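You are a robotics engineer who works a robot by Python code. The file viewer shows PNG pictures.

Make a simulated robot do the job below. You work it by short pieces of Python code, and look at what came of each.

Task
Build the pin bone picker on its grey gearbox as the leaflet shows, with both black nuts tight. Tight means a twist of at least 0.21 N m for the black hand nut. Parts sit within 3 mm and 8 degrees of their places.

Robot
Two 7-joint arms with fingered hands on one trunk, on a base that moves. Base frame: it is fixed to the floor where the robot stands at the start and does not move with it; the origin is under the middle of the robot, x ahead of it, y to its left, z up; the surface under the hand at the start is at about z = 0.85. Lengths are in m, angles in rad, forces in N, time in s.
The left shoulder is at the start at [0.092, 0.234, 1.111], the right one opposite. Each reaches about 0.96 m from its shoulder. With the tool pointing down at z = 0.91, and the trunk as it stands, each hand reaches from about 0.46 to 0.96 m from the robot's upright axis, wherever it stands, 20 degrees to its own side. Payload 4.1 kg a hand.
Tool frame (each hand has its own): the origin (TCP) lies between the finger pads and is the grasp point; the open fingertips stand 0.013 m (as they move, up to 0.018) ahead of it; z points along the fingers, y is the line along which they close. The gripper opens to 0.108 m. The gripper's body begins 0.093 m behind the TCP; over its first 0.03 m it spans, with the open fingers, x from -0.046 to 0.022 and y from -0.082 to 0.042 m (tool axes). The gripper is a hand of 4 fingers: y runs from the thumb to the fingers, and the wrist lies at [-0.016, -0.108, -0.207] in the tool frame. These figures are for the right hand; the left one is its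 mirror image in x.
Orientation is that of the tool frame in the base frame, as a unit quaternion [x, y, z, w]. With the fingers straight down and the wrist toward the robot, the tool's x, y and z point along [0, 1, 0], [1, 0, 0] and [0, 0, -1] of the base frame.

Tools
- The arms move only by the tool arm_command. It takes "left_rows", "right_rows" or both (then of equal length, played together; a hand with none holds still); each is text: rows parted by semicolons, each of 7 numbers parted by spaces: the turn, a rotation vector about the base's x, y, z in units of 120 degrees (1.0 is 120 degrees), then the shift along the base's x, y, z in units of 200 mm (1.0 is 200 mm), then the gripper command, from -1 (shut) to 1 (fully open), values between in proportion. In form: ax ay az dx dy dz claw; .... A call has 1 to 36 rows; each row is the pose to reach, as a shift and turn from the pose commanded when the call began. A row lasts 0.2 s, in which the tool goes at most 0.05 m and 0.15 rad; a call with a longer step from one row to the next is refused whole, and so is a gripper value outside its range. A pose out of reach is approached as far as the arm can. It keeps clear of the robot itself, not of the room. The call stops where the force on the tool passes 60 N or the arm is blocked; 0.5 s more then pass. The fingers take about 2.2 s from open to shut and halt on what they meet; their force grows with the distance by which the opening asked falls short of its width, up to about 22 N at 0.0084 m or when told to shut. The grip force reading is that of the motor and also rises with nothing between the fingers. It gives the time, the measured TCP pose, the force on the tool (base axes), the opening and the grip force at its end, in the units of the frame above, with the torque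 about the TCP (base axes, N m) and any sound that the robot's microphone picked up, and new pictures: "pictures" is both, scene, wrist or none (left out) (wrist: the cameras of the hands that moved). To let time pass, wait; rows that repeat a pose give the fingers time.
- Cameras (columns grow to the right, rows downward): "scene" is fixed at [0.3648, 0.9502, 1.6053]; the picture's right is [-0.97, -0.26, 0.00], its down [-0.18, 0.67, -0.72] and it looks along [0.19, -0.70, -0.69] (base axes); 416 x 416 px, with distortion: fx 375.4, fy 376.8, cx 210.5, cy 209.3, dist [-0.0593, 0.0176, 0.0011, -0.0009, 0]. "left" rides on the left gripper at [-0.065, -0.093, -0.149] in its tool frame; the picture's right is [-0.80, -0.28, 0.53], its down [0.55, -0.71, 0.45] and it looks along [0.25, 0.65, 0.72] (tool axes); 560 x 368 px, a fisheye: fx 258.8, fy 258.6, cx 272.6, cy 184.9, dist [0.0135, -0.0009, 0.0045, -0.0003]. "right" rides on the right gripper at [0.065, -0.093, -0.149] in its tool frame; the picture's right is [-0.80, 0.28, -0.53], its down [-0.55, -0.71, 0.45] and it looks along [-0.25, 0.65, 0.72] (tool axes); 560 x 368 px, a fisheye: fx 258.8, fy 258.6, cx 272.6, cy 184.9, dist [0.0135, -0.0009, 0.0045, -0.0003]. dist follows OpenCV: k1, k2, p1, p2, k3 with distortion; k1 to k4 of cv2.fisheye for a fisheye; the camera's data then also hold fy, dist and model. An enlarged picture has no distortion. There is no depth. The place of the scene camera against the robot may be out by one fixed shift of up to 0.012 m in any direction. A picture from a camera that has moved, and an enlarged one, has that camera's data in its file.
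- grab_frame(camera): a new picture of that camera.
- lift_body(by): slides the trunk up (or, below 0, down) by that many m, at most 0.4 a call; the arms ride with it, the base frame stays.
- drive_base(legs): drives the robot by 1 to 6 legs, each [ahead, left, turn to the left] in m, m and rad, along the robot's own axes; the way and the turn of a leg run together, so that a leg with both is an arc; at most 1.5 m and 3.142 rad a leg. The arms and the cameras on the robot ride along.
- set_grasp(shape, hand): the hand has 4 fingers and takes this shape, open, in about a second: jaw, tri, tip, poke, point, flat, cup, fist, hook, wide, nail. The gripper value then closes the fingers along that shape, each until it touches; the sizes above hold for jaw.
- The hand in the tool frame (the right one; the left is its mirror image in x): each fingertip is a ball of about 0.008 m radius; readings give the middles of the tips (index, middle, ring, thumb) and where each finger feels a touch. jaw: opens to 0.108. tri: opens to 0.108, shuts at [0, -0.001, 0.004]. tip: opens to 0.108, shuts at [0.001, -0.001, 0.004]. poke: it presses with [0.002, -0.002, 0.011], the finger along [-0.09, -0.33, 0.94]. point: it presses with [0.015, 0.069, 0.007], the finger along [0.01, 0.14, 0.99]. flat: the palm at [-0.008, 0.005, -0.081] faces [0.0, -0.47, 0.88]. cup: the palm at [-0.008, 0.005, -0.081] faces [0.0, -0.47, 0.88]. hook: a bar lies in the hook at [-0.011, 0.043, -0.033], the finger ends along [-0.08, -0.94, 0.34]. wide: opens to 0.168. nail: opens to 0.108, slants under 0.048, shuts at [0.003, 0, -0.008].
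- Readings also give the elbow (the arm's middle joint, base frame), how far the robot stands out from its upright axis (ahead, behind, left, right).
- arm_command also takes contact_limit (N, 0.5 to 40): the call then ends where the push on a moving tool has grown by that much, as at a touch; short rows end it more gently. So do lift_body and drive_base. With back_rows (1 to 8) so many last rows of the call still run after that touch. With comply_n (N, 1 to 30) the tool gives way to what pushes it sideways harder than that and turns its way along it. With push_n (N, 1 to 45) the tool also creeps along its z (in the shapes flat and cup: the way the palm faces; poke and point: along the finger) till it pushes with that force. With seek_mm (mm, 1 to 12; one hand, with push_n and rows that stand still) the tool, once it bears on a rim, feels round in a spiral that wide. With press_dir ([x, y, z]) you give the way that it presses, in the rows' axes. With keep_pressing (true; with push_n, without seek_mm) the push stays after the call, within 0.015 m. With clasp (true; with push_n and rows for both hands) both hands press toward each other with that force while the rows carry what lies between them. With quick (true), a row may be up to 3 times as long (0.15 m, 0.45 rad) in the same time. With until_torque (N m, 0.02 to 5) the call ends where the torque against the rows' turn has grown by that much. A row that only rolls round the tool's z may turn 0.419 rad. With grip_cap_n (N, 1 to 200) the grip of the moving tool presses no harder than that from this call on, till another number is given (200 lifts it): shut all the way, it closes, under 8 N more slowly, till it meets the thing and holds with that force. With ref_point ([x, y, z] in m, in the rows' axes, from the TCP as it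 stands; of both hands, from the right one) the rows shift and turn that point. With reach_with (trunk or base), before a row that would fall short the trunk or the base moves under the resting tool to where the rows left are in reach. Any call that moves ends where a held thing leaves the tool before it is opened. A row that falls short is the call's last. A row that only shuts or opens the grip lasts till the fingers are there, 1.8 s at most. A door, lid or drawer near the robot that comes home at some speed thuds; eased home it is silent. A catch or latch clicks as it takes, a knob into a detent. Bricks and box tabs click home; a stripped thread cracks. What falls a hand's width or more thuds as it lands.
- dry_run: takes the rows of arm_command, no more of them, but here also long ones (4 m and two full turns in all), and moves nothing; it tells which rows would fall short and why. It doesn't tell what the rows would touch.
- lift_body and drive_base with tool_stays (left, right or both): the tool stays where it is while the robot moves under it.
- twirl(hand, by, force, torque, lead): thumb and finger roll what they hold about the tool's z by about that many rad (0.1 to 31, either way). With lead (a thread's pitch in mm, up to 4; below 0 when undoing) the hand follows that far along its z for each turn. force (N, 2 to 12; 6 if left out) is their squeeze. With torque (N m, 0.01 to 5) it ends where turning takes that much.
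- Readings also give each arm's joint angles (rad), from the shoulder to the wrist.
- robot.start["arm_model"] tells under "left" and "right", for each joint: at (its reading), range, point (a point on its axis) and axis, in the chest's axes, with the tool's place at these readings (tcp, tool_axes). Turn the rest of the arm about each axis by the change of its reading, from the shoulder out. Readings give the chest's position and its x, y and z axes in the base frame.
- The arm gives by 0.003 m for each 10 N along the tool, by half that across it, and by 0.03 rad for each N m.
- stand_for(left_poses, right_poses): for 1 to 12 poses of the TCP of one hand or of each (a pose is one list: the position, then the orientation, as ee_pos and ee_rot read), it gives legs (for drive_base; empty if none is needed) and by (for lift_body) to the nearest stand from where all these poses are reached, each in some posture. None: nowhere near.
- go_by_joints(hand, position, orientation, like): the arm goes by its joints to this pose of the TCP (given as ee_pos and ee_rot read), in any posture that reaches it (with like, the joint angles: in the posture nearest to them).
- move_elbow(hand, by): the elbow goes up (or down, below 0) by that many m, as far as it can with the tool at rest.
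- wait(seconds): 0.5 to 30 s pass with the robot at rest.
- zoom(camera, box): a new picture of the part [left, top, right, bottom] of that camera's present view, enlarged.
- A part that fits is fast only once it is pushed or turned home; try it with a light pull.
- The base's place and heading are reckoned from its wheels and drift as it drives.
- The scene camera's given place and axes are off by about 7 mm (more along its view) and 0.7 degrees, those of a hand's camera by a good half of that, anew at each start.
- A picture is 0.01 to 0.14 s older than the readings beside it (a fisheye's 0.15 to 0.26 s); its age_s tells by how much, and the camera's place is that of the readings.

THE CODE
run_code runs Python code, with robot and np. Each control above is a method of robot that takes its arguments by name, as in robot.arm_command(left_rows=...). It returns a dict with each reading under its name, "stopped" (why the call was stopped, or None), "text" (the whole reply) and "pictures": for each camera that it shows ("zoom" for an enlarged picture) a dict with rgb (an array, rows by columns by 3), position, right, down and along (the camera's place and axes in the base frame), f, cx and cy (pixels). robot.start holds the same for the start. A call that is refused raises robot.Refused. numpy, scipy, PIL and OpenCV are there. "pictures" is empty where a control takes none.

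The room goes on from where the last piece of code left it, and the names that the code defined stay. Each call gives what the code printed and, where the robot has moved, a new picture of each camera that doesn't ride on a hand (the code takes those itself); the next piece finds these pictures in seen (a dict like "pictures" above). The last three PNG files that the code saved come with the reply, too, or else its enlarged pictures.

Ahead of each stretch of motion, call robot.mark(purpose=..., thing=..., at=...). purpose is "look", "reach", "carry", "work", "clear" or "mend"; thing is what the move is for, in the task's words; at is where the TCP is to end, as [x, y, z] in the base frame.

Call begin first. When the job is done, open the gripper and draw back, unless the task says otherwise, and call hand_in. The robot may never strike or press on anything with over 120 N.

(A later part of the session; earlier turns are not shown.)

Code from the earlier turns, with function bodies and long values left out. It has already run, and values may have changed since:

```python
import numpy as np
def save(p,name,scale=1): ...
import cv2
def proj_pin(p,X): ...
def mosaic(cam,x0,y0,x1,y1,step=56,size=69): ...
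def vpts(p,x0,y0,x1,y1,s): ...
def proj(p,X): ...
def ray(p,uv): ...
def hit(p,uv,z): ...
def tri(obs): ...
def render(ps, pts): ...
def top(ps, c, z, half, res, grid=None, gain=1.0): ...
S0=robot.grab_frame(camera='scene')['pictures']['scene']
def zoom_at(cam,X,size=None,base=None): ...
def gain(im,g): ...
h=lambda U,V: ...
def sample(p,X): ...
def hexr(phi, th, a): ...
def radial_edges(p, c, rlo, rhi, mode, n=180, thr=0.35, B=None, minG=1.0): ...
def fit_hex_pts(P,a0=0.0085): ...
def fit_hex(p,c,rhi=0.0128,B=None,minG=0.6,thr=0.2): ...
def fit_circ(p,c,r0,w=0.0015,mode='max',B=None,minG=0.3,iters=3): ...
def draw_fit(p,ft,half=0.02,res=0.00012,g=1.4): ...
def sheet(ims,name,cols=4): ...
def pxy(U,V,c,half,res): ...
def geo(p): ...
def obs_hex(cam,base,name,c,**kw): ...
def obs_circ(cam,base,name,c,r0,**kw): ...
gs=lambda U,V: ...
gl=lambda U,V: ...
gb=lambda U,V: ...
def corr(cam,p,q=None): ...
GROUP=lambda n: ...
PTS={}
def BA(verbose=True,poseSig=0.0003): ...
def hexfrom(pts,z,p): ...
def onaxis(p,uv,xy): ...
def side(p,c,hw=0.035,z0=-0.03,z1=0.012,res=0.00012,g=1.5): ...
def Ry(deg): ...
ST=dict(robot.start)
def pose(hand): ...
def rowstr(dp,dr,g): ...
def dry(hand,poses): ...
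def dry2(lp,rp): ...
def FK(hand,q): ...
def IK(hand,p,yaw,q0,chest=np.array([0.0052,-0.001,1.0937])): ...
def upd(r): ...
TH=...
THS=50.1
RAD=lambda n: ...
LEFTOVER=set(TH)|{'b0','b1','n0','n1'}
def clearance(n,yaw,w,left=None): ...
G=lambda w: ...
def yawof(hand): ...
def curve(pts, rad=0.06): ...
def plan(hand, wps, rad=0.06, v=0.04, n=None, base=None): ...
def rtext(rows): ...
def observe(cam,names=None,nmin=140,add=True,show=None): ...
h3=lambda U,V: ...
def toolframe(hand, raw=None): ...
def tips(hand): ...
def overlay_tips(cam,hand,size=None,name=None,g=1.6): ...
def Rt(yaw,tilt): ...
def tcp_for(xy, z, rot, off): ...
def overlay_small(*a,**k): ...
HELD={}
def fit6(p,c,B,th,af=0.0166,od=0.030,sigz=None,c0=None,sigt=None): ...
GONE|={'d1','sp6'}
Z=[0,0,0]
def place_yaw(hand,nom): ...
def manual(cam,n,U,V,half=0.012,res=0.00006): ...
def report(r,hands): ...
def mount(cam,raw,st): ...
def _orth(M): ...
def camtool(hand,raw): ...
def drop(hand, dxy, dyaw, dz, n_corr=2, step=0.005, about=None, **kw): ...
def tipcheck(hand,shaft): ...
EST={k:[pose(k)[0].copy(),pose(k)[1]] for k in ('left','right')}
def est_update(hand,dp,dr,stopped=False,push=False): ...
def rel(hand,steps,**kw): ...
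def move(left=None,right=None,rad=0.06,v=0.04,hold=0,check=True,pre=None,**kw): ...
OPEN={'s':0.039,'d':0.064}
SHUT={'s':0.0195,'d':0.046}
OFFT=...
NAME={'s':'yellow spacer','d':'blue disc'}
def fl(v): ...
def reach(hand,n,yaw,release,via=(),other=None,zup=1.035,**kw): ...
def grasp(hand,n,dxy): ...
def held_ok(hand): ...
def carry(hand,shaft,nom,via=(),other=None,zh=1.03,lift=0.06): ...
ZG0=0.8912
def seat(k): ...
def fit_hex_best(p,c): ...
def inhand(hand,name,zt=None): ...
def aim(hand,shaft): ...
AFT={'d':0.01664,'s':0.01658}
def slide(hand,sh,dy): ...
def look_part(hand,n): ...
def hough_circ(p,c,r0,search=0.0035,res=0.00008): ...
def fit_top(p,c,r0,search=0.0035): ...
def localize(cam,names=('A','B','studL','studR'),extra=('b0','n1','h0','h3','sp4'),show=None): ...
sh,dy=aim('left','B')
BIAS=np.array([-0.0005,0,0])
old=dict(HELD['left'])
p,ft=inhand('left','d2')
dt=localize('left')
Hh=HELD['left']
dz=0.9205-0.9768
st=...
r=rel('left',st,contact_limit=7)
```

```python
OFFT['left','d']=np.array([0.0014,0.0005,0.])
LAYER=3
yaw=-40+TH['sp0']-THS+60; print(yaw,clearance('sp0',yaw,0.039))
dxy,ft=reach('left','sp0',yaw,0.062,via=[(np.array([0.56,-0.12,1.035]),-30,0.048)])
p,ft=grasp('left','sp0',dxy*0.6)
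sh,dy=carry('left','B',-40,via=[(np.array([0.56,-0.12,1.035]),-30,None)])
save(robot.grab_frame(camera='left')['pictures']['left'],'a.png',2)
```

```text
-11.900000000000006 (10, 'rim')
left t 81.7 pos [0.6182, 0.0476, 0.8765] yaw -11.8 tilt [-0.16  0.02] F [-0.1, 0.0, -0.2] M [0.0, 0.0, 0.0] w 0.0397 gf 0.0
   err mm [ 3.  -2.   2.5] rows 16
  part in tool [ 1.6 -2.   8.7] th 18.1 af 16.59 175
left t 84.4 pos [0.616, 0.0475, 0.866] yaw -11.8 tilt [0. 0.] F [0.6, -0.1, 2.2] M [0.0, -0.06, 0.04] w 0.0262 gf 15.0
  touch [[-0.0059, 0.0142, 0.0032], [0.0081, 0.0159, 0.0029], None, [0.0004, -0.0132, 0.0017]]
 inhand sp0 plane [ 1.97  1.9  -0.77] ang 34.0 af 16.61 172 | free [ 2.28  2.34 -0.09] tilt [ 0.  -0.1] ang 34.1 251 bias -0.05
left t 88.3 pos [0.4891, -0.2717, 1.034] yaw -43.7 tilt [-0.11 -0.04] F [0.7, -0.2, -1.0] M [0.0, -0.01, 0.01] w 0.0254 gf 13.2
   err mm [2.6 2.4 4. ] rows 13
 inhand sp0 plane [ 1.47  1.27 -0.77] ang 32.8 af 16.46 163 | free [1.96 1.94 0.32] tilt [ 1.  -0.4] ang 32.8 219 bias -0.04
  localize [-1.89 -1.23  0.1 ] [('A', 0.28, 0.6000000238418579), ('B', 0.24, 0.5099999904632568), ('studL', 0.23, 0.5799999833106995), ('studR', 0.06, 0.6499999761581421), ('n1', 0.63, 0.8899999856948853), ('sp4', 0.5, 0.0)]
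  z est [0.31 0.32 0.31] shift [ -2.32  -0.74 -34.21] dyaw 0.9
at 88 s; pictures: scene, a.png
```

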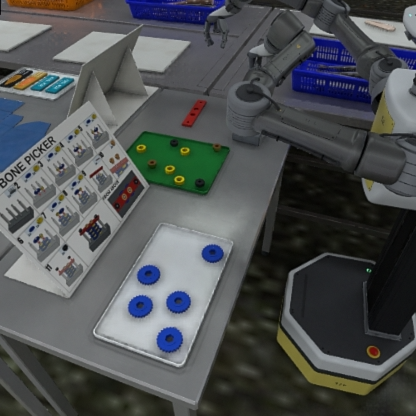

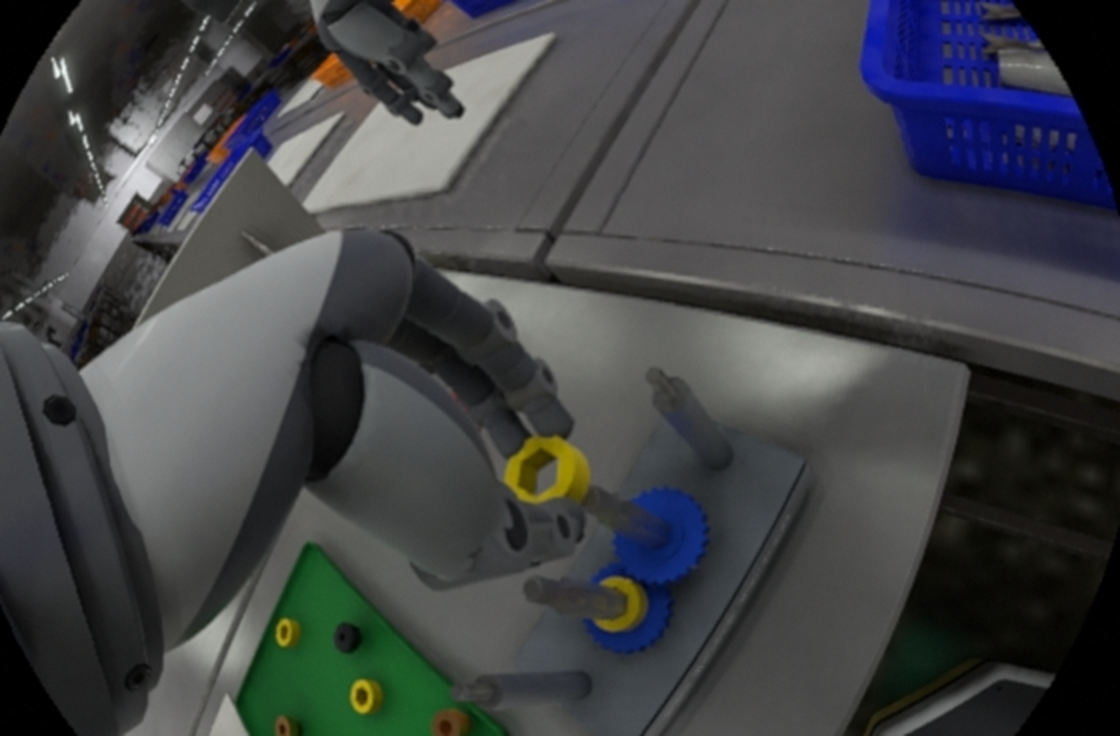

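```python
def check_aim(hand,sh,dy,lim=0.006):
    Hh=HELD[hand]
    if Hh['n']<95 or abs(Hh['af']-0.0166)>0.0005 or np.linalg.norm(sh[:2])>lim or abs(dy)>8 or Hh['tilt']>4: raise RuntimeError('aim doubtful')
def thread(hand,shaft,sh,dy):
    check_aim(hand,sh,dy)
    r=drop(hand,sh[:2]*0.85,dy,sh[2]-0.0035,contact_limit=4)
    if r['stopped']: raise RuntimeError('touched')
    return aim(hand,shaft)
def slide(hand,sh,dy):
    check_aim(hand,sh,dy,0.0035); Hh=HELD[hand]
    ztop=PTS['A'][2]-sh[2]   # true height of the part's top now
    dz=max(0.9205-Hh['c'][2],ZG0+0.012*LAYER+0.0015)-ztop
    r=drop(hand,sh[:2],dy,dz,contact_limit=7,step=0.0048); print('  dz %.4f'%dz,r.get(hand+'_touch'))
    if r['stopped']: raise RuntimeError('stopped in slide')
    return r
sh,dy=thread('left','B',sh,dy)
r=slide('left',sh+BIAS,dy)
sheet([overlay_small('left','left',170)],'a.png',2)
```

```text
left t 90.4 pos [0.4854, -0.2748, 0.9918] yaw -42.9 tilt [0.31 0.14] F [0.0, -0.5, -0.2] M [-0.01, -0.02, -0.01] w 0.0254 gf 12.6
 inhand sp0 plane [1.95 1.94 0.31] ang 32.8 af 16.61 164 | free [1.91 1.89 0.22] tilt [ 0.9 -0.2] ang 32.9 228 bias -0.06
  localize [-0.84  0.41 -0.93] [('B', 0.14, 0.7799999713897705), ('studL', 0.13, 0.6100000143051147), ('studR', 0.09, 0.7400000095367432), ('n1', 0.38, 0.8799999952316284), ('sp4', 0.42, 0.0)]
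  z est [0.02 0.22 0.22] shift [0.05 0.97 4.93] dyaw 0.0
left t 93.7 pos [0.4844, -0.2751, 0.9286] yaw -42.9 tilt [0.36 0.03] F [2.0, -1.1, 2.0] M [-0.05, -0.02, -0.03] w 0.0261 gf 15.4
  dz -0.0645 [[-0.0071, 0.0142, 0.0031], [0.0071, 0.0153, 0.0033], None, [0.0014, -0.0122, 0.0014]]
at 94 s; pictures: scene, a.png
```

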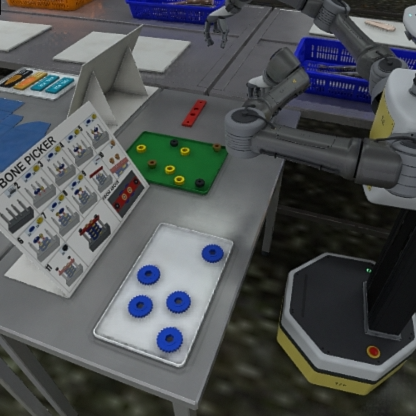

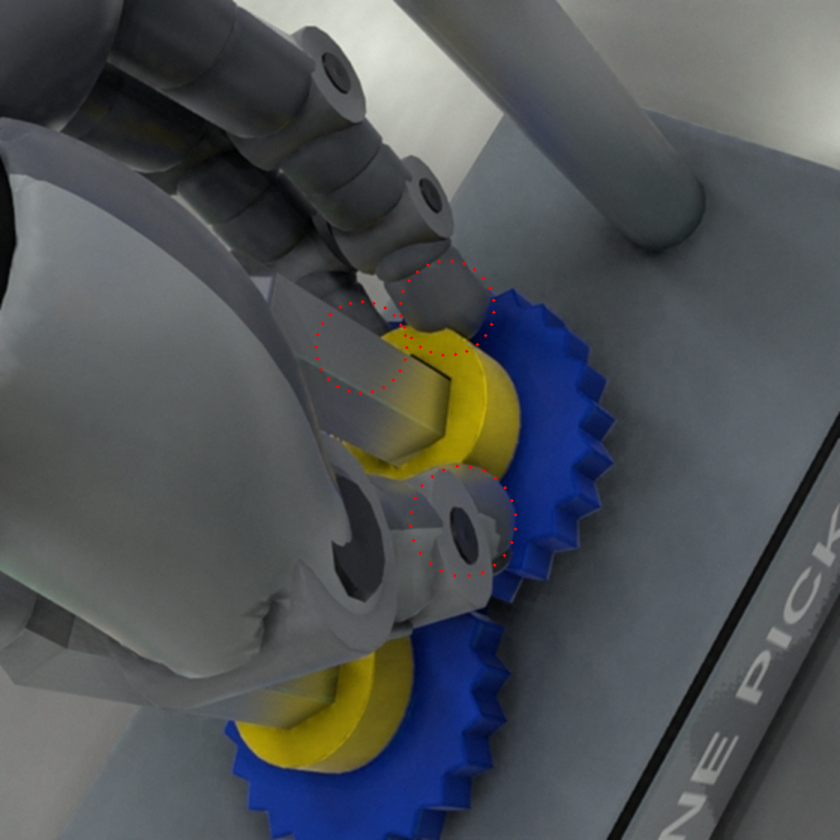

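```python
def reach(hand,n,yaw,release,via=(),other=None,zup=1.035,opening=None,**kw):
    k=n[0]; p=tcp_for(PTS[n],0.886,Ry(yaw),OFFT[hand,k]); p0=EST[hand][0]; y0=yawof(hand)
    robot.mark(purpose='reach',thing=NAME[k],at=fl(np.r_[p[:2],0.867]))
    w=[(np.r_[p0[:2],zup+0.012],y0,None)]+list(via)+[(np.r_[p[:2],0.935],yaw,opening or OPEN[k]),(p,yaw,None)]
    rad=[0.022]+[0.06]*len(via)+[0.035]
    args={hand:w}; args.update(other or {})
    r=move(**args,rad=rad,pre={hand:[release]},**kw)
    return look_part(hand,n)
def look_part(hand,n):
    raw=robot.grab_frame(camera=hand)['pictures'][hand]; p0,M=camtool(hand,raw); pt=0.5*(p0[2]+pose(hand)[0][2])
    c=PTS[n]+[0,0,p0[2]-pt]; p=corr(hand,zoom_at(hand,c,base=corr(hand,raw))); ft=fit_hex_best(p,c)
    z1=0.167*(AFT[n[0]]/ft['af']-1); cc=hit(p,ft['uv'],c[2]-np.clip(z1*0.5,-0.001,0.001))
    ct=M.T@(cc-p0); print('  part in tool',(ct*1e3).round(1),'th %.1f'%ft['th'],'af %.2f'%(ft['af']*1e3),ft['n'])
    e=ct-OFFT[hand,n[0]]; e[2]=0; ft['gap']=ct[2]
    if ft['n']<100 or np.linalg.norm(e)>0.006: raise RuntimeError('part not where expected')
    return (M@e)[:2],ft
def grasp(hand,n,dxy,gap):
    k=n[0]; d=np.r_[dxy,0]; s=SHUT[k]; dz=min(0,-(gap+0.001-0.011)); D=d+[0,0,dz]
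    r=rel(hand,[(d,None,None),(d+[0,0,dz*0.6],None,None),(D,None,None),(D,None,None),(D,None,None),(D,None,s+0.009),(D,None,s+0.004),(D,None,s),(D,None,s)],push_n=2.5,grip_cap_n=200)
    print('  touch',r.get(hand+'_touch'))
    raw=robot.grab_frame(camera=hand)['pictures'][hand]; p0,M=camtool(hand,raw); zt=0.5*(p0[2]+pose(hand)[0][2])-PTS[n][2]
    GONE.add(n); LEFTOVER.discard(n)
    return inhand(hand,n,zt=zt)
def scene_gb(z=0.94):
    p=corr('scene',zoom_at('scene',(0.495,-0.255,z),base=corr('scene',S0))); return cv2.resize(gain(p['rgb'],1.6),(840,840),interpolation=cv2.INTER_CUBIC)
def plan_view(hand,n,half=0.075):
    raw=robot.grab_frame(camera=hand)['pictures'][hand]; p0,M=camtool(hand,raw); c=PTS[n]
    p=corr(hand,zoom_at(hand,c,size=230,base=corr(hand,raw))); res=2*half/840; im=top(p,c[:2],0.864,half,res,None,1.3).copy()
    for t in np.array(ST[hand+'_fingertips'])[[0,1,3]]:
        w=p0+M@t; cv2.circle(im,(int((c[1]+half-w[1])/res),int((c[0]+half-w[0])/res)),int(0.0085/res),(255,0,0),1)
    return im
yaw=-25+TH['d0']-THS; print(yaw)
dxy,ft=reach('left','d0',yaw,0.038,via=[(np.array([0.54,-0.06,1.04]),-48,0.05)],opening=0.062); print(dxy)
sheet([plan_view('left','d0'),scene_gb()],'a.png',2)
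```

```text
-65.5
left t 100.3 pos [0.4985, 0.3619, 0.8839] yaw -65.3 tilt [-0.06 -0.25] F [0.6, -0.6, 0.2] M [0.02, 0.02, 0.05] w 0.0615 gf 0.1
   err mm [-0.1  1.9 -2.1] rows 23
  part in tool [ 0.7  1.6 16.2] th 9.4 af 16.56 180
[-0.0001 -0.0013]
at 100 s; pictures: scene, a.png
```

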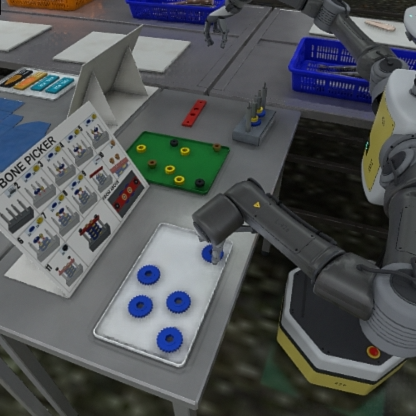

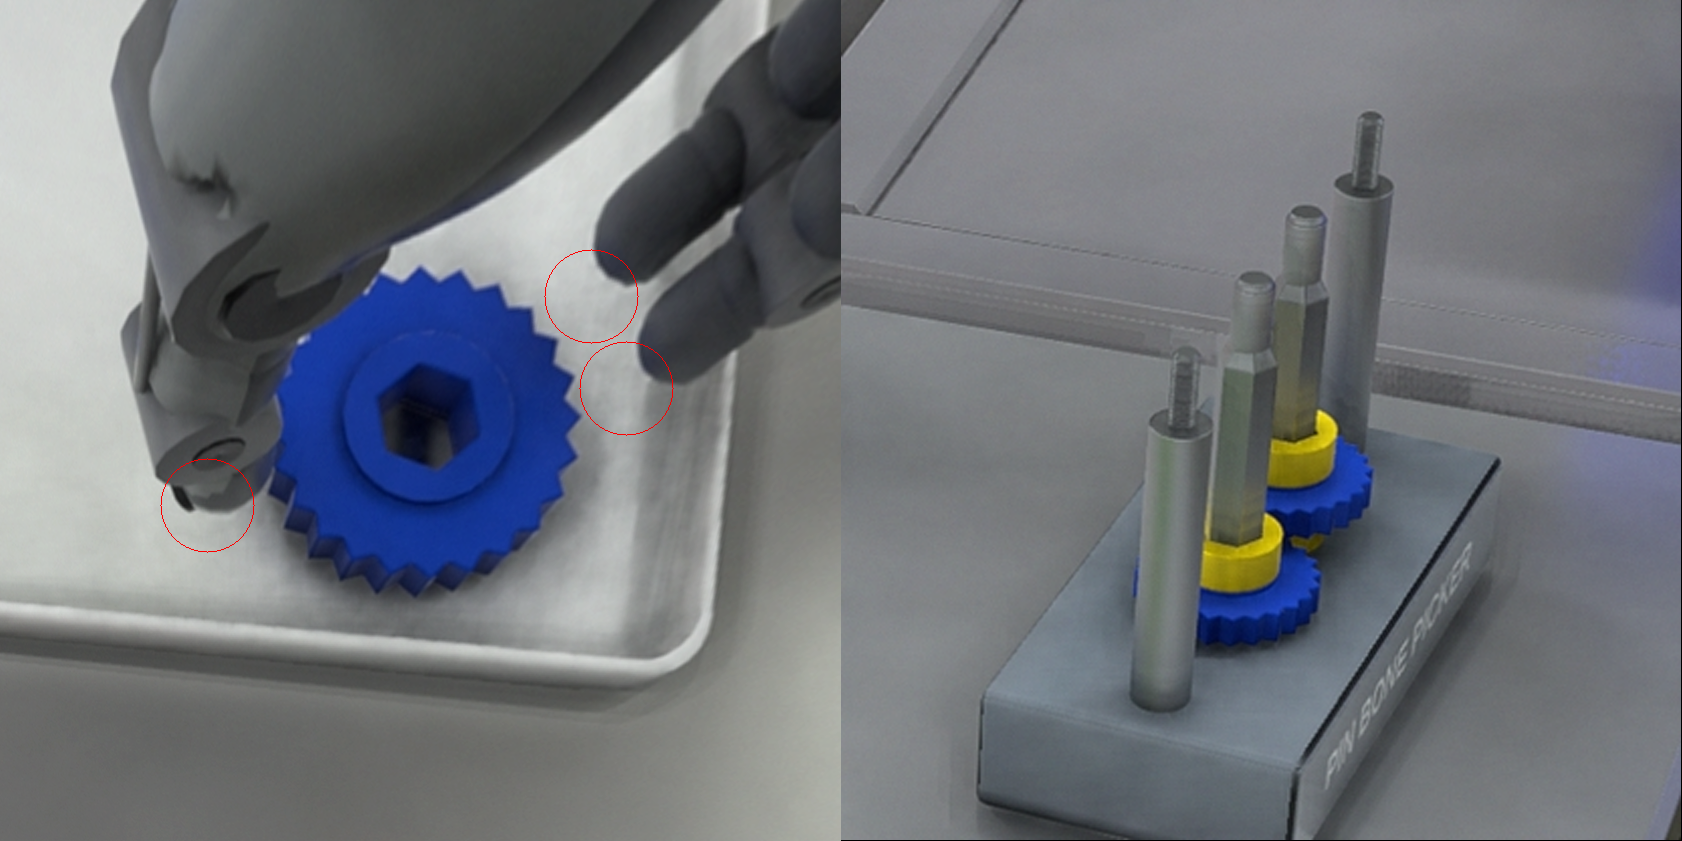

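```python
p,ft=grasp('left','d0',dxy*0.6,ft['gap'])
sh,dy=carry('left','A',-25,via=[(np.array([0.54,-0.06,1.04]),-35,None),(np.array([0.51,-0.17,1.038]),-27,None)])
sh,dy=thread('left','A',sh,dy)
r=slide('left',sh+BIAS*0.5,dy)
sheet([overlay_small('left','left',170)],'a.png',2)
```

```text
left t 103.4 pos [0.499, 0.361, 0.8735] yaw -65.3 tilt [ 0.05 -0.22] F [-0.1, -0.1, 2.9] M [0.02, 0.01, -0.01] w 0.0465 gf 3.1
  touch [[-0.0094, 0.026, 0.0095], [0.0092, 0.0277, 0.0097], None, [0.0026, -0.0265, 0.0092]]
 inhand d0 plane [1.23 0.13 5.38] ang 14.9 af 16.70 170 | free [1.58 0.62 6.18] tilt [-0.2 -0. ] ang 14.8 335 bias -0.08
Traceback (most recent call last):
  File "code56", line 3, in <module>
    sh,dy=carry('left','A',-25,via=[(np.array([0.54,-0.06,1.04]),-35,None),(np.array([0.51,-0.17,1.038]),-27,None)])
          ~~~~~^^^^^^^^^^^^^^^^^^^^^^^^^^^^^^^^^^^^^^^^^^^^^^^^^^^^^^^^^^^^^^^^^^^^^^^^^^^^^^^^^^^^^^^^^^^^^^^^^^^^^
  File "code44", line 7, in carry
    held_ok(hand); yaw=place_yaw(hand,nom); p=tcp_for(PTS[shaft],zh,Ry(yaw),HELD[hand]['c']); p0=EST[hand][0]
    ~~~~~~~^^^^^^
  File "code44", line 5, in held_ok
    if not ok: raise RuntimeError('grasp doubtful')
               ^^^^^^^^^^^^^^^^^^^^^^^^^^^^^^^^^^^^
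RuntimeError: grasp doubtful
at 103 s; pictures: scene, 548_zoom.png
```

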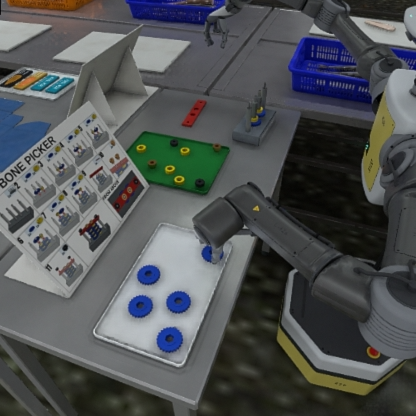

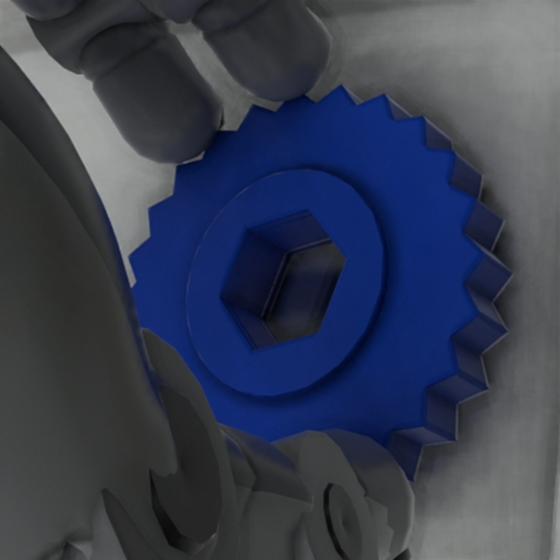

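```python
robot.mark(purpose='mend',thing='blue disc',at=[0.499,0.361,0.8665])
r=rel('left',[([0,0,0.0005],None,0.061),([0,0,-0.003],None,None),([0,0,-0.005],None,None)])
def grasp(hand,n,dxy,gap):
    k=n[0]; d=np.r_[dxy,0]; s=SHUT[k]; dz=min(0,-(gap+0.001-0.0015)); D=d+[0,0,dz]
    down=[(d+[0,0,dz*0.15],None,None),(d+[0,0,dz*0.55],None,None),(d+[0,0,dz*0.85],None,None)] if dz<-0.004 else []
    r=rel(hand,down+[(D,None,None),(D,None,None),(D,None,None),(D,None,s+0.009),(D,None,s+0.004),(D,None,s),(D,None,s)],push_n=2.5,grip_cap_n=200)
    print('  touch',r.get(hand+'_touch'))
    raw=robot.grab_frame(camera=hand)['pictures'][hand]; p0,M=camtool(hand,raw); zt=0.5*(p0[2]+pose(hand)[0][2])-PTS[n][2]
    GONE.add(n); LEFTOVER.discard(n)
    return inhand(hand,n,zt=zt)
print(r.get('left_touch'))
dxy,ft=look_part('left','d0')
```

```text
left t 105.3 pos [0.4978, 0.3604, 0.866] yaw -65.3 tilt [ 0.07 -0.34] F [-0.5, -0.2, 0.7] M [-0.06, -0.02, -0.01] w 0.0607 gf 0.1
[[-0.0145, 0.0398, 0.0131], [0.0142, 0.0373, 0.0136], None, None]
  part in tool [ 1.1 -0.2 -1.4] th 9.6 af 16.66 169
at 105 s; pictures: scene, 552_zoom.png
```

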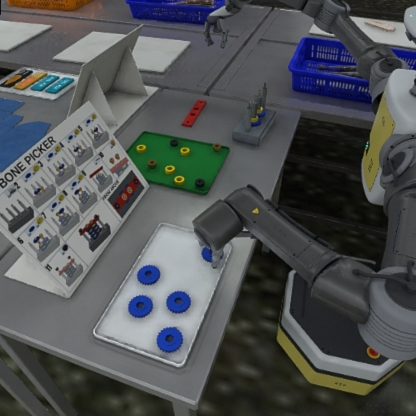

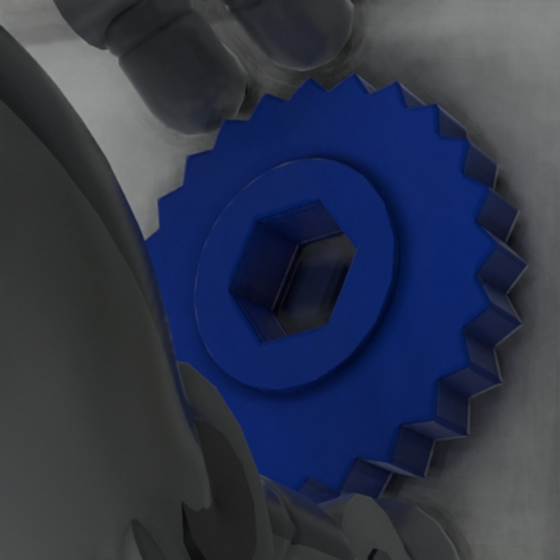

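```python
s=SHUT['d']; r=rel('left',[(Z,None,s+0.009),(Z,None,s+0.004),(Z,None,s),(Z,None,s)],push_n=2.5); print(r.get('left_touch'))
raw=robot.grab_frame(camera='left')['pictures']['left']; p0,M=camtool('left',raw)
p,ft=inhand('left','d0',zt=0.5*(p0[2]+pose('left')[0][2])-PTS['d0'][2])
sh,dy=carry('left','A',-25,via=[(np.array([0.54,-0.06,1.04]),-35,None),(np.array([0.51,-0.17,1.038]),-27,None)])
sh,dy=thread('left','A',sh,dy)
r=slide('left',sh+BIAS*0.5,dy)
sheet([overlay_small('left','left',170)],'a.png',2)
```

```text
left t 107.0 pos [0.4976, 0.3601, 0.866] yaw -65.3 tilt [ 0.07 -0.34] F [-1.0, -0.9, 2.8] M [-0.09, -0.02, -0.03] w 0.0496 gf 9.2
[[-0.0089, 0.0288, 0.0073], [0.0085, 0.0282, 0.005], None, [0.0027, -0.0268, 0.0027]]
 inhand d0 plane [ 1.19  0.82 -1.25] ang 15.3 af 16.62 157 | free [1.83 1.7  0.13] tilt [-0.1  0. ] ang 15.1 332 bias -0.08
left t 111.3 pos [0.4959, -0.2309, 1.0287] yaw -25.1 tilt [-0.34  0.33] F [0.0, -0.3, 0.2] M [-0.01, -0.02, 0.01] w 0.0497 gf 8.5
   err mm [ 0.  -0.3 -1.3] rows 19
 inhand d0 plane [ 1.13  0.37 -1.25] ang 14.6 af 16.40 167 | free [2.02 1.58 0.61] tilt [ 1.  -0.5] ang 14.6 335 bias -0.07
  localize [ 1.28 -1.94  0.48] [('B', 0.23, 0.7400000095367432), ('studR', 0.32, 0.6499999761581421), ('b0', 1.72, 0.5600000023841858), ('h3', 1.83, 0.9200000166893005)]
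  z est [ 0.9  -0.19 -0.19] shift [ -0.29  -0.13 -32.3 ] dyaw 0.6
left t 114.2 pos [0.4959, -0.2312, 0.9942] yaw -24.7 tilt [-0.22  0.13] F [-0.7, -0.2, 0.3] M [-0.02, 0.0, 0.01] w 0.0496 gf 9.6
 inhand d0 plane [ 1.95  1.1  -0.19] ang 14.7 af 16.64 180 | free [2.13 1.37 0.2 ] tilt [ 0.4 -0.2] ang 14.8 353 bias -0.06
  localize [-1.25  0.44 -0.79] [('A', 0.08, 0.7400000095367432), ('B', 0.1, 0.699999988079071), ('studR', 0.08, 0.6700000166893005), ('h3', 0.65, 0.9200000166893005), ('sp4', 0.79, 0.0)]
  z est [-0.16 -0.6  -0.16] shift [ 0.34 -0.43  2.8 ] dyaw 0.0
left t 117.5 pos [0.4951, -0.2302, 0.9287] yaw -24.7 tilt [0.03 0.16] F [0.9, -1.7, 4.5] M [-0.03, -0.07, 0.0] w 0.0498 gf 9.0
  dz -0.0666 [[-0.0079, 0.0271, 0.0044], [0.0082, 0.0297, 0.0043], None, [0.0034, -0.0265, 0.0036]]
at 117 s; pictures: scene, a.png
```

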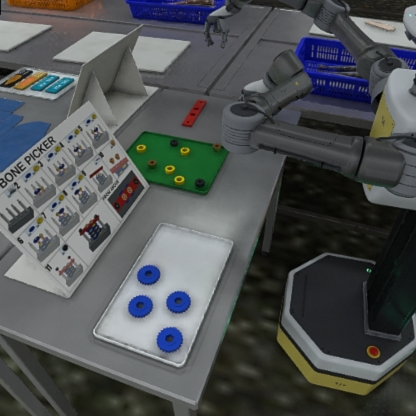

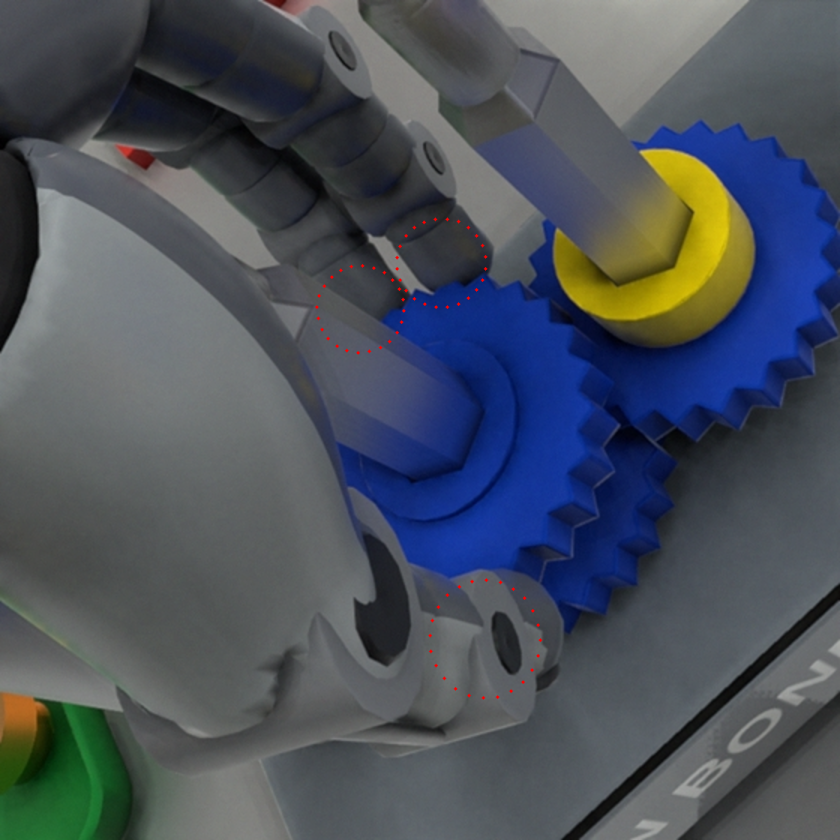

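```python
LAYER=4
yaw=-40+TH['sp4']-THS; print(yaw,clearance('sp4',yaw,0.039))
dxy,ft=reach('left','sp4',yaw,0.062,via=[(np.array([0.58,-0.155,1.035]),-30,0.048)])
p,ft=grasp('left','sp4',dxy*0.7,ft['gap'])
sh,dy=carry('left','A',-40,via=[(np.array([0.58,-0.155,1.035]),-39,None)])
sh,dy=thread('left','A',sh,dy)
r=slide('left',sh+BIAS*0.5,dy)
sheet([overlay_small('left','left',170)],'a.png',2)
```

```text
-37.0 (9, 'n1')
left t 121.8 pos [0.6963, -0.0445, 0.8833] yaw -37.1 tilt [-0.15  0.05] F [0.3, 0.8, -1.0] M [0.03, 0.01, 0.0] w 0.0376 gf 0.1
   err mm [ 0.2  0.  -2.7] rows 14
  part in tool [-0.2  0.6 16.2] th 53.1 af 16.53 176
left t 125.1 pos [0.696, -0.044, 0.8668] yaw -37.2 tilt [-0.1  -0.05] F [1.1, -0.8, 3.3] M [-0.08, -0.02, 0.04] w 0.0262 gf 14.6
  touch [[-0.0068, 0.0172, 0.0057], [0.0081, 0.0165, 0.003], None, [0.0011, -0.0117, 0.0034]]
 inhand sp4 plane [ 0.54  2.53 -0.85] ang 31.9 af 16.58 177 | free [ 0.78  2.88 -0.32] tilt [ 0.4 -0.3] ang 32.1 267 bias -0.04
left t 127.8 pos [0.4948, -0.2301, 1.0291] yaw -41.6 tilt [0.06 0.15] F [-0.2, 0.8, 0.3] M [0.0, 0.01, 0.04] w 0.0255 gf 11.8
   err mm [-0.1 -1.6 -0.9] rows 11
 inhand sp4 plane [ 0.19  1.83 -0.85] ang 31.4 af 16.48 166 | free [ 0.54  2.35 -0.04] tilt [ 1.2 -0.1] ang 31.4 236 bias -0.05
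  localize [ 0.17 -1.75 -0.38] [('B', 0.12, 0.699999988079071), ('studL', 0.05, 0.6700000166893005), ('studR', 0.05, 0.6800000071525574), ('b0', 0.05, 0.7799999713897705), ('n1', 2.31, 0.7400000095367432), ('h3', 0.17, 0.9200000166893005)]
  z est [ 0.05 -0.04 -0.04] shift [ -0.56   2.01 -30.56] dyaw 0.3
left t 129.7 pos [0.4946, -0.2265, 0.9941] yaw -41.6 tilt [-0.09  0.21] F [-0.7, 0.8, -0.1] M [-0.03, 0.0, -0.01] w 0.0255 gf 12.9
 inhand sp4 plane [ 0.72  2.43 -0.04] ang 31.7 af 16.63 180 | free [0.8  2.57 0.17] tilt [ 0.6 -0.5] ang 31.9 253 bias -0.06
  localize [-0.46 -0.43  0.23] [('A', 0.05, 0.75), ('B', 0.15, 0.7400000095367432), ('studR', 0.01, 0.6399999856948853), ('b0', 0.53, 0.800000011920929), ('n1', 2.56, 0.8899999856948853), ('h3', 0.23, 0.9200000166893005)]
  z est [-0.49  0.17  0.17] shift [ 0.54 -1.55  3.12] dyaw -0.1
left t 132.6 pos [0.4949, -0.2296, 0.9407] yaw -41.6 tilt [-0.05  0.1 ] F [-0.2, 0.3, 2.1] M [-0.01, 0.01, -0.01] w 0.0255 gf 12.1
  dz -0.0543 [[-0.0057, 0.0151, 0.0039], [0.0084, 0.0146, 0.0035], None, [0.0017, -0.0125, 0.0034]]
at 133 s; pictures: scene, a.png
```

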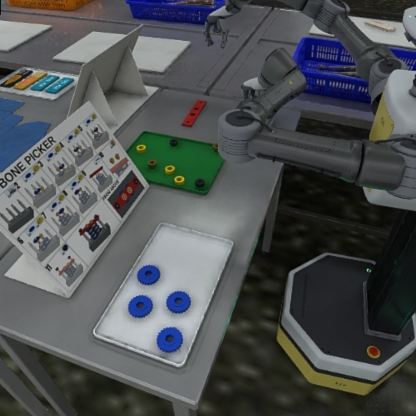

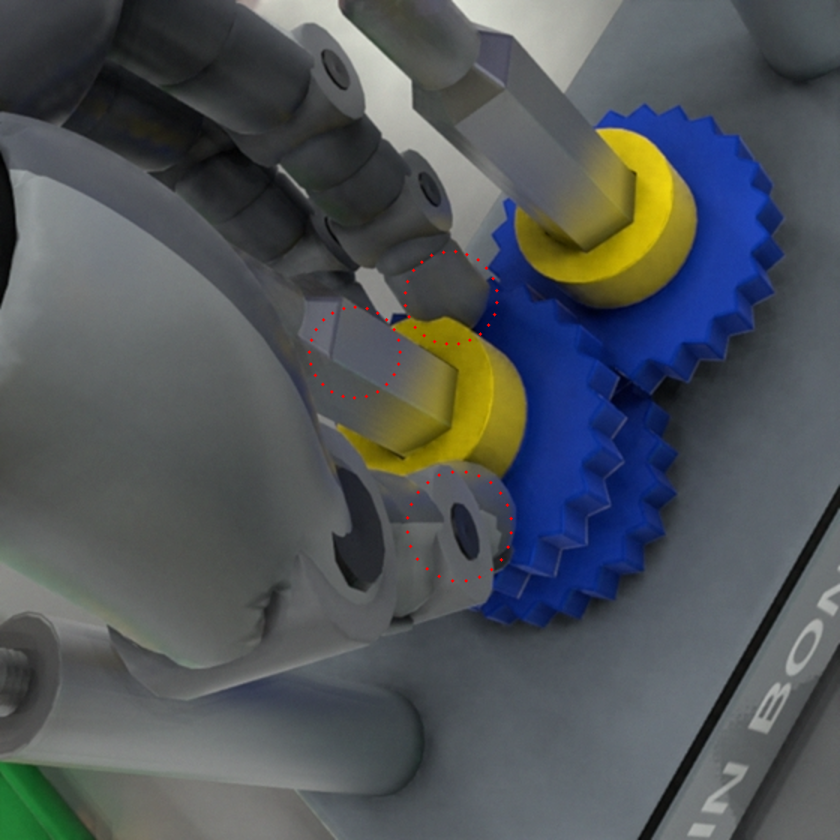

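```python
localize.__defaults__=(('A','B','studL','studR'),('b0','h0','h3'),None)
yaw=-40+TH['d4']-THS+60; print(yaw,clearance('d4',yaw,0.064))
dxy,ft=reach('left','d4',yaw,0.038,via=[(np.array([0.54,-0.06,1.04]),-35,0.05)])
def stack_view(cam='scene',shaft='A',half=0.05,z0=0.88,z1=1.02,res=0.00015,size=None):
    base=corr(cam,robot.grab_frame(camera=cam)['pictures'][cam]); c=np.r_[PTS[shaft][:2],0.95]
    p=corr(cam,zoom_at(cam,c,size=size,base=base)); d=c[:2]-p['position'][:2]; d/=np.linalg.norm(d); e=np.array([d[1],-d[0],0])
    s,zz=np.meshgrid(np.arange(-half,half,res),np.arange(z1,z0,-res))
    im=gain(render([p],np.r_[c[:2],0]+s[...,None]*e+zz[...,None]*np.array([0,0,1.])),1.6).copy()
    for k in range(0,11):
        r_=int((z1-(ZG0+0.012*k))/res)
        if 0<=r_<len(im): im[r_,::8]=(255,0,0); cv2.putText(im,'%d'%k,(0,r_),0,0.5,(255,255,0))
    return im
sheet([stack_view(shaft='A'),stack_view(shaft='B')],'a.png',2)
```

```text
-18.700000000000003 (14, 'rim')
left t 139.6 pos [0.538, 0.5129, 0.8858] yaw -18.7 tilt [-0.32  0.05] F [0.5, -0.5, -0.9] M [0.02, -0.02, 0.02] w 0.0622 gf 0.0
   err mm [-1.4 -1.7 -0.2] rows 25
  part in tool [ 3.8  1.8 18. ] th 11.7 af 16.65 179
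at 140 s; pictures: scene, a.png
```

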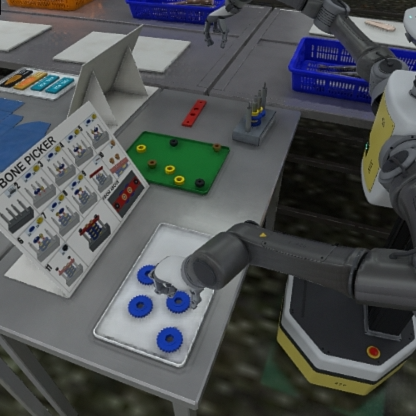

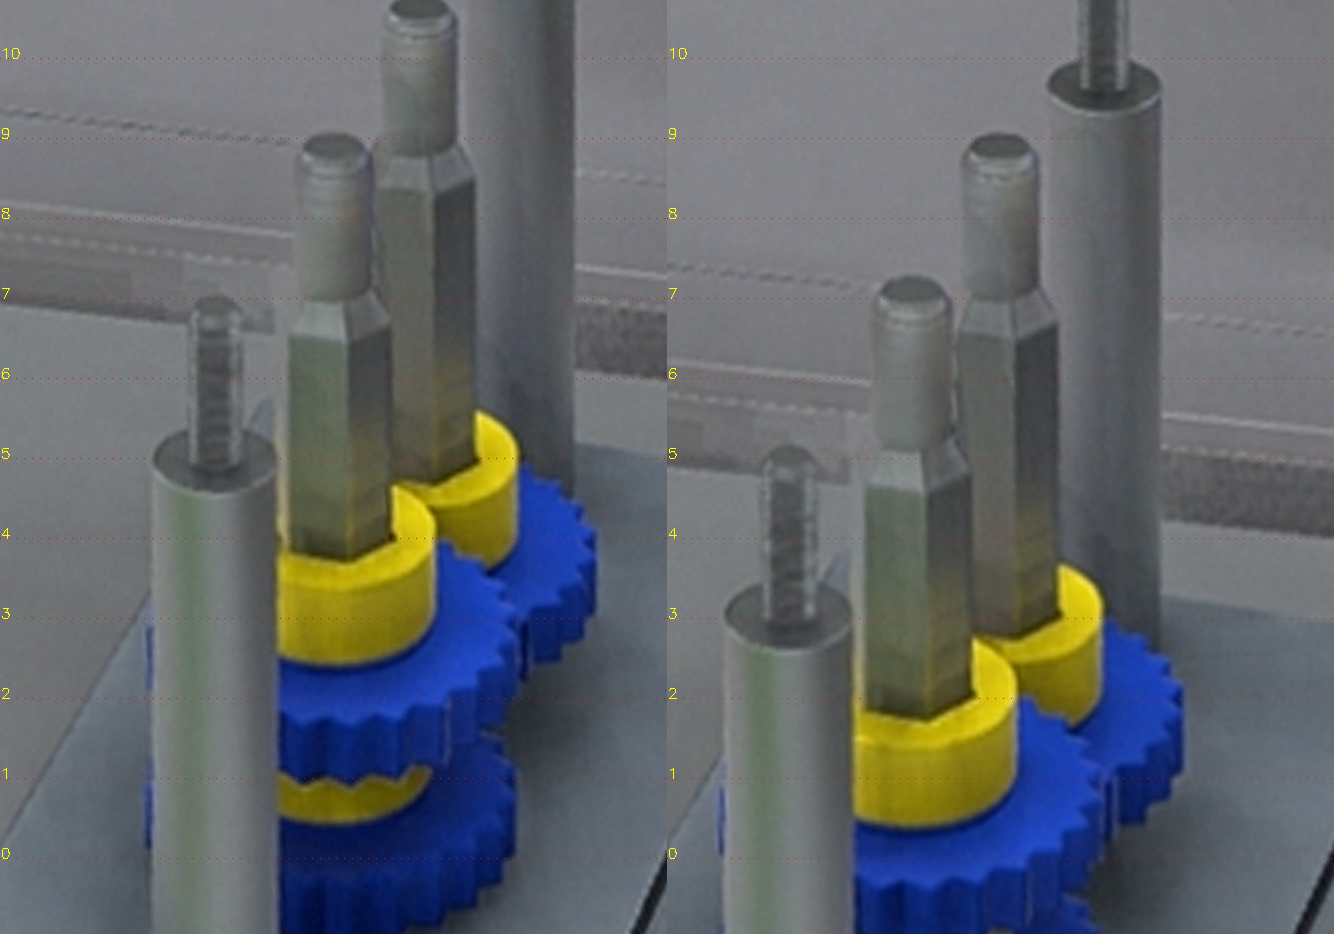

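```python
ZG0=0.8922
p,ft=grasp('left','d4',dxy*0.75,ft['gap'])
sh,dy=carry('left','B',-40,via=[(np.array([0.54,-0.06,1.04]),-35,None),(np.array([0.505,-0.21,1.038]),-39,None)])
sh,dy=thread('left','B',sh,dy)
r=slide('left',sh+BIAS*0.5,dy)
sheet([overlay_small('left','left',170)],'a.png',2)
```

```text
left t 142.3 pos [0.5387, 0.5132, 0.8662] yaw -18.8 tilt [0. 0.] F [1.3, 0.5, 2.7] M [-0.05, -0.02, 0.0] w 0.0503 gf 10.8
  touch [[-0.0089, 0.0292, 0.0073], [0.0099, 0.0284, 0.0031], None, [0.0032, -0.0253, 0.0031]]
 inhand d4 plane [ 1.95  1.09 -1.22] ang 31.2 af 16.53 170 | free [2.58 1.94 0.08] tilt [ 0.3 -0.2] ang 31.3 337 bias -0.07
left t 148.4 pos [0.485, -0.2744, 1.0271] yaw -41.0 tilt [0.21 0.1 ] F [0.2, 0.3, -0.1] M [0.0, 0.02, -0.03] w 0.0493 gf 7.5
   err mm [-2.1  0.3 -2.9] rows 24
 inhand d4 plane [ 1.9   0.11 -1.22] ang 30.8 af 16.58 180 | free [2.86 1.42 0.82] tilt [-0.8 -0.5] ang 31.1 335 bias -0.07
  localize [ 0.45 -0.37  0.08] [('studL', 0.13, 0.5899999737739563), ('studR', 0.13, 0.6600000262260437), ('b0', 0.52, 0.8700000047683716)]
  z est [-0.65  0.02 -0.65] shift [  2.46  -0.26 -30.85] dyaw 0.2
left t 150.3 pos [0.487, -0.2756, 0.9946] yaw -41.0 tilt [0.21 0.1 ] F [0.2, 0.3, -0.4] M [-0.02, 0.01, 0.01] w 0.0488 gf 7.4
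 inhand d4 plane [ 2.09  0.79 -0.64] ang 30.6 af 16.55 174 | free [2.82 1.77 0.87] tilt [ 0.  -0.3] ang 30.8 348 bias -0.06
  localize [-0.69 -0.99 -0.58] [('B', 0.09, 0.7200000286102295), ('studL', 0.24, 0.6299999952316284), ('studR', 0.14, 0.6899999976158142)]
  z est [0.13 0.07 0.07] shift [-1.37  0.33  2.96] dyaw 0.4
left t 153.2 pos [0.4868, -0.2758, 0.9414] yaw -40.6 tilt [0.1  0.05] F [-0.8, -0.6, -0.4] M [-0.04, 0.02, 0.03] w 0.0495 gf 9.8
  dz -0.0535 [[-0.0084, 0.026, 0.0042], [0.0084, 0.0281, 0.0042], None, [0.0031, -0.0276, 0.0028]]
at 153 s; pictures: scene, a.png
```

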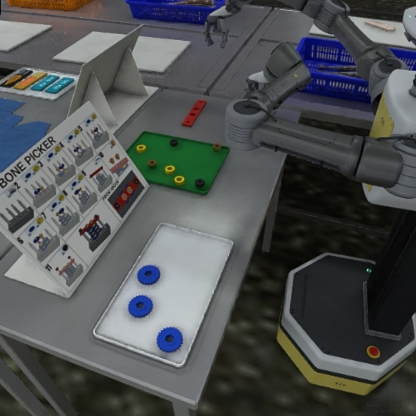

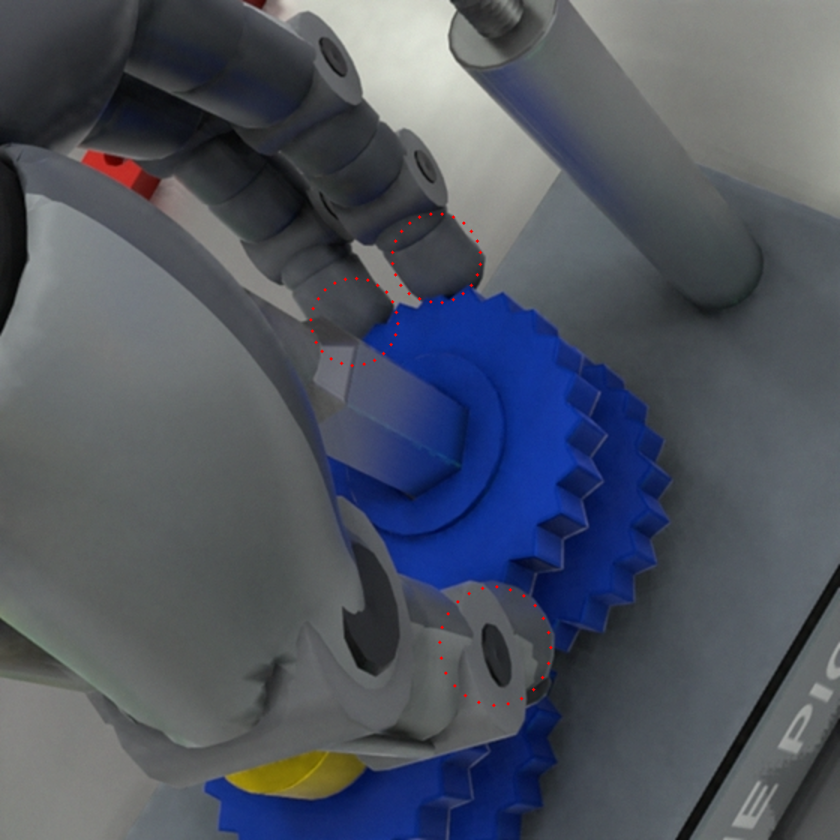

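```python
LAYER=5
yaw=-40+TH['sp2']-THS+60; print(yaw,clearance('sp2',yaw,0.038))
dxy,ft=reach('left','sp2',yaw,0.062,via=[(np.array([0.56,-0.12,1.035]),-33,0.048)],opening=0.038)
p,ft=grasp('left','sp2',dxy*0.75,ft['gap'])
sh,dy=carry('left','B',-40,via=[(np.array([0.56,-0.12,1.035]),-33,None)])
sh,dy=thread('left','B',sh,dy)
r=slide('left',sh+BIAS*0.5,dy)
sheet([overlay_small('left','left',170)],'a.png',2)
```

```text
-23.099999999999994 (8, 'rim')
left t 158.1 pos [0.6689, 0.1048, 0.8826] yaw -23.1 tilt [-0.03 -0.16] F [0.2, 0.6, 0.0] M [0.0, 0.02, -0.02] w 0.0393 gf 0.1
   err mm [ 1.3 -1.6 -3.4] rows 17
  part in tool [ 1.4 -1.1 16.2] th 7.3 af 16.50 169
left t 161.4 pos [0.6664, 0.105, 0.8663] yaw -23.0 tilt [ 0.22 -0.13] F [0.2, -0.3, 3.3] M [-0.03, -0.01, 0.02] w 0.0261 gf 16.4
  touch [[-0.0067, 0.0153, 0.0046], [0.0083, 0.0151, 0.0028], None, [0.0015, -0.0127, 0.002]]
 inhand sp2 plane [ 1.01  2.51 -0.89] ang 32.9 af 16.51 164 | free [ 1.4   3.06 -0.1 ] tilt [ 0.1 -0.2] ang 33.1 221 bias -0.03
left t 164.9 pos [0.4886, -0.2743, 1.0271] yaw -43.0 tilt [-0.15  0.06] F [0.3, -0.6, -0.6] M [0.03, 0.0, 0.01] w 0.0265 gf 12.7
   err mm [ 1.9 -1.3 -2.9] rows 15
 inhand sp2 plane [ 0.4   1.78 -0.89] ang 31.3 af 16.45 152 | free [0.96 2.53 0.41] tilt [ 0.5 -1.8] ang 31.8 228 bias 0.00
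  localize [-1.63 -1.76 -0.32] [('A', 0.34, 0.6000000238418579), ('studL', 0.3, 0.5600000023841858), ('studR', 0.09, 0.699999988079071)]
  z est [0.26 0.41 0.26] shift [ -2.76   0.56 -29.54] dyaw 1.4
left t 166.8 pos [0.4849, -0.2733, 0.9964] yaw -41.3 tilt [-0.1  -0.05] F [0.4, 0.2, -1.0] M [0.02, 0.02, -0.03] w 0.0249 gf 12.2
 inhand sp2 plane [1.41 2.41 0.26] ang 33.0 af 16.58 178 | free [1.65 2.78 0.82] tilt [ 0.6 -0.1] ang 33.0 248 bias -0.06
  localize [-0.04 -0.98  0.23] [('B', 0.11, 0.6899999976158142), ('studL', 0.09, 0.6100000143051147), ('studR', 0.05, 0.75)]
  z est [0.28 0.82 0.56] shift [ 0.92 -0.51  1.19] dyaw -1.6
left t 169.3 pos [0.485, -0.2718, 0.9535] yaw -42.6 tilt [-0.15  0.06] F [0.7, -0.5, 1.9] M [-0.03, -0.05, -0.01] w 0.0255 gf 11.1
  dz -0.0432 [[-0.0061, 0.0148, 0.0038], [0.0077, 0.0166, 0.004], None, [0.0006, -0.0118, 0.002]]
at 169 s; pictures: scene, a.png
```

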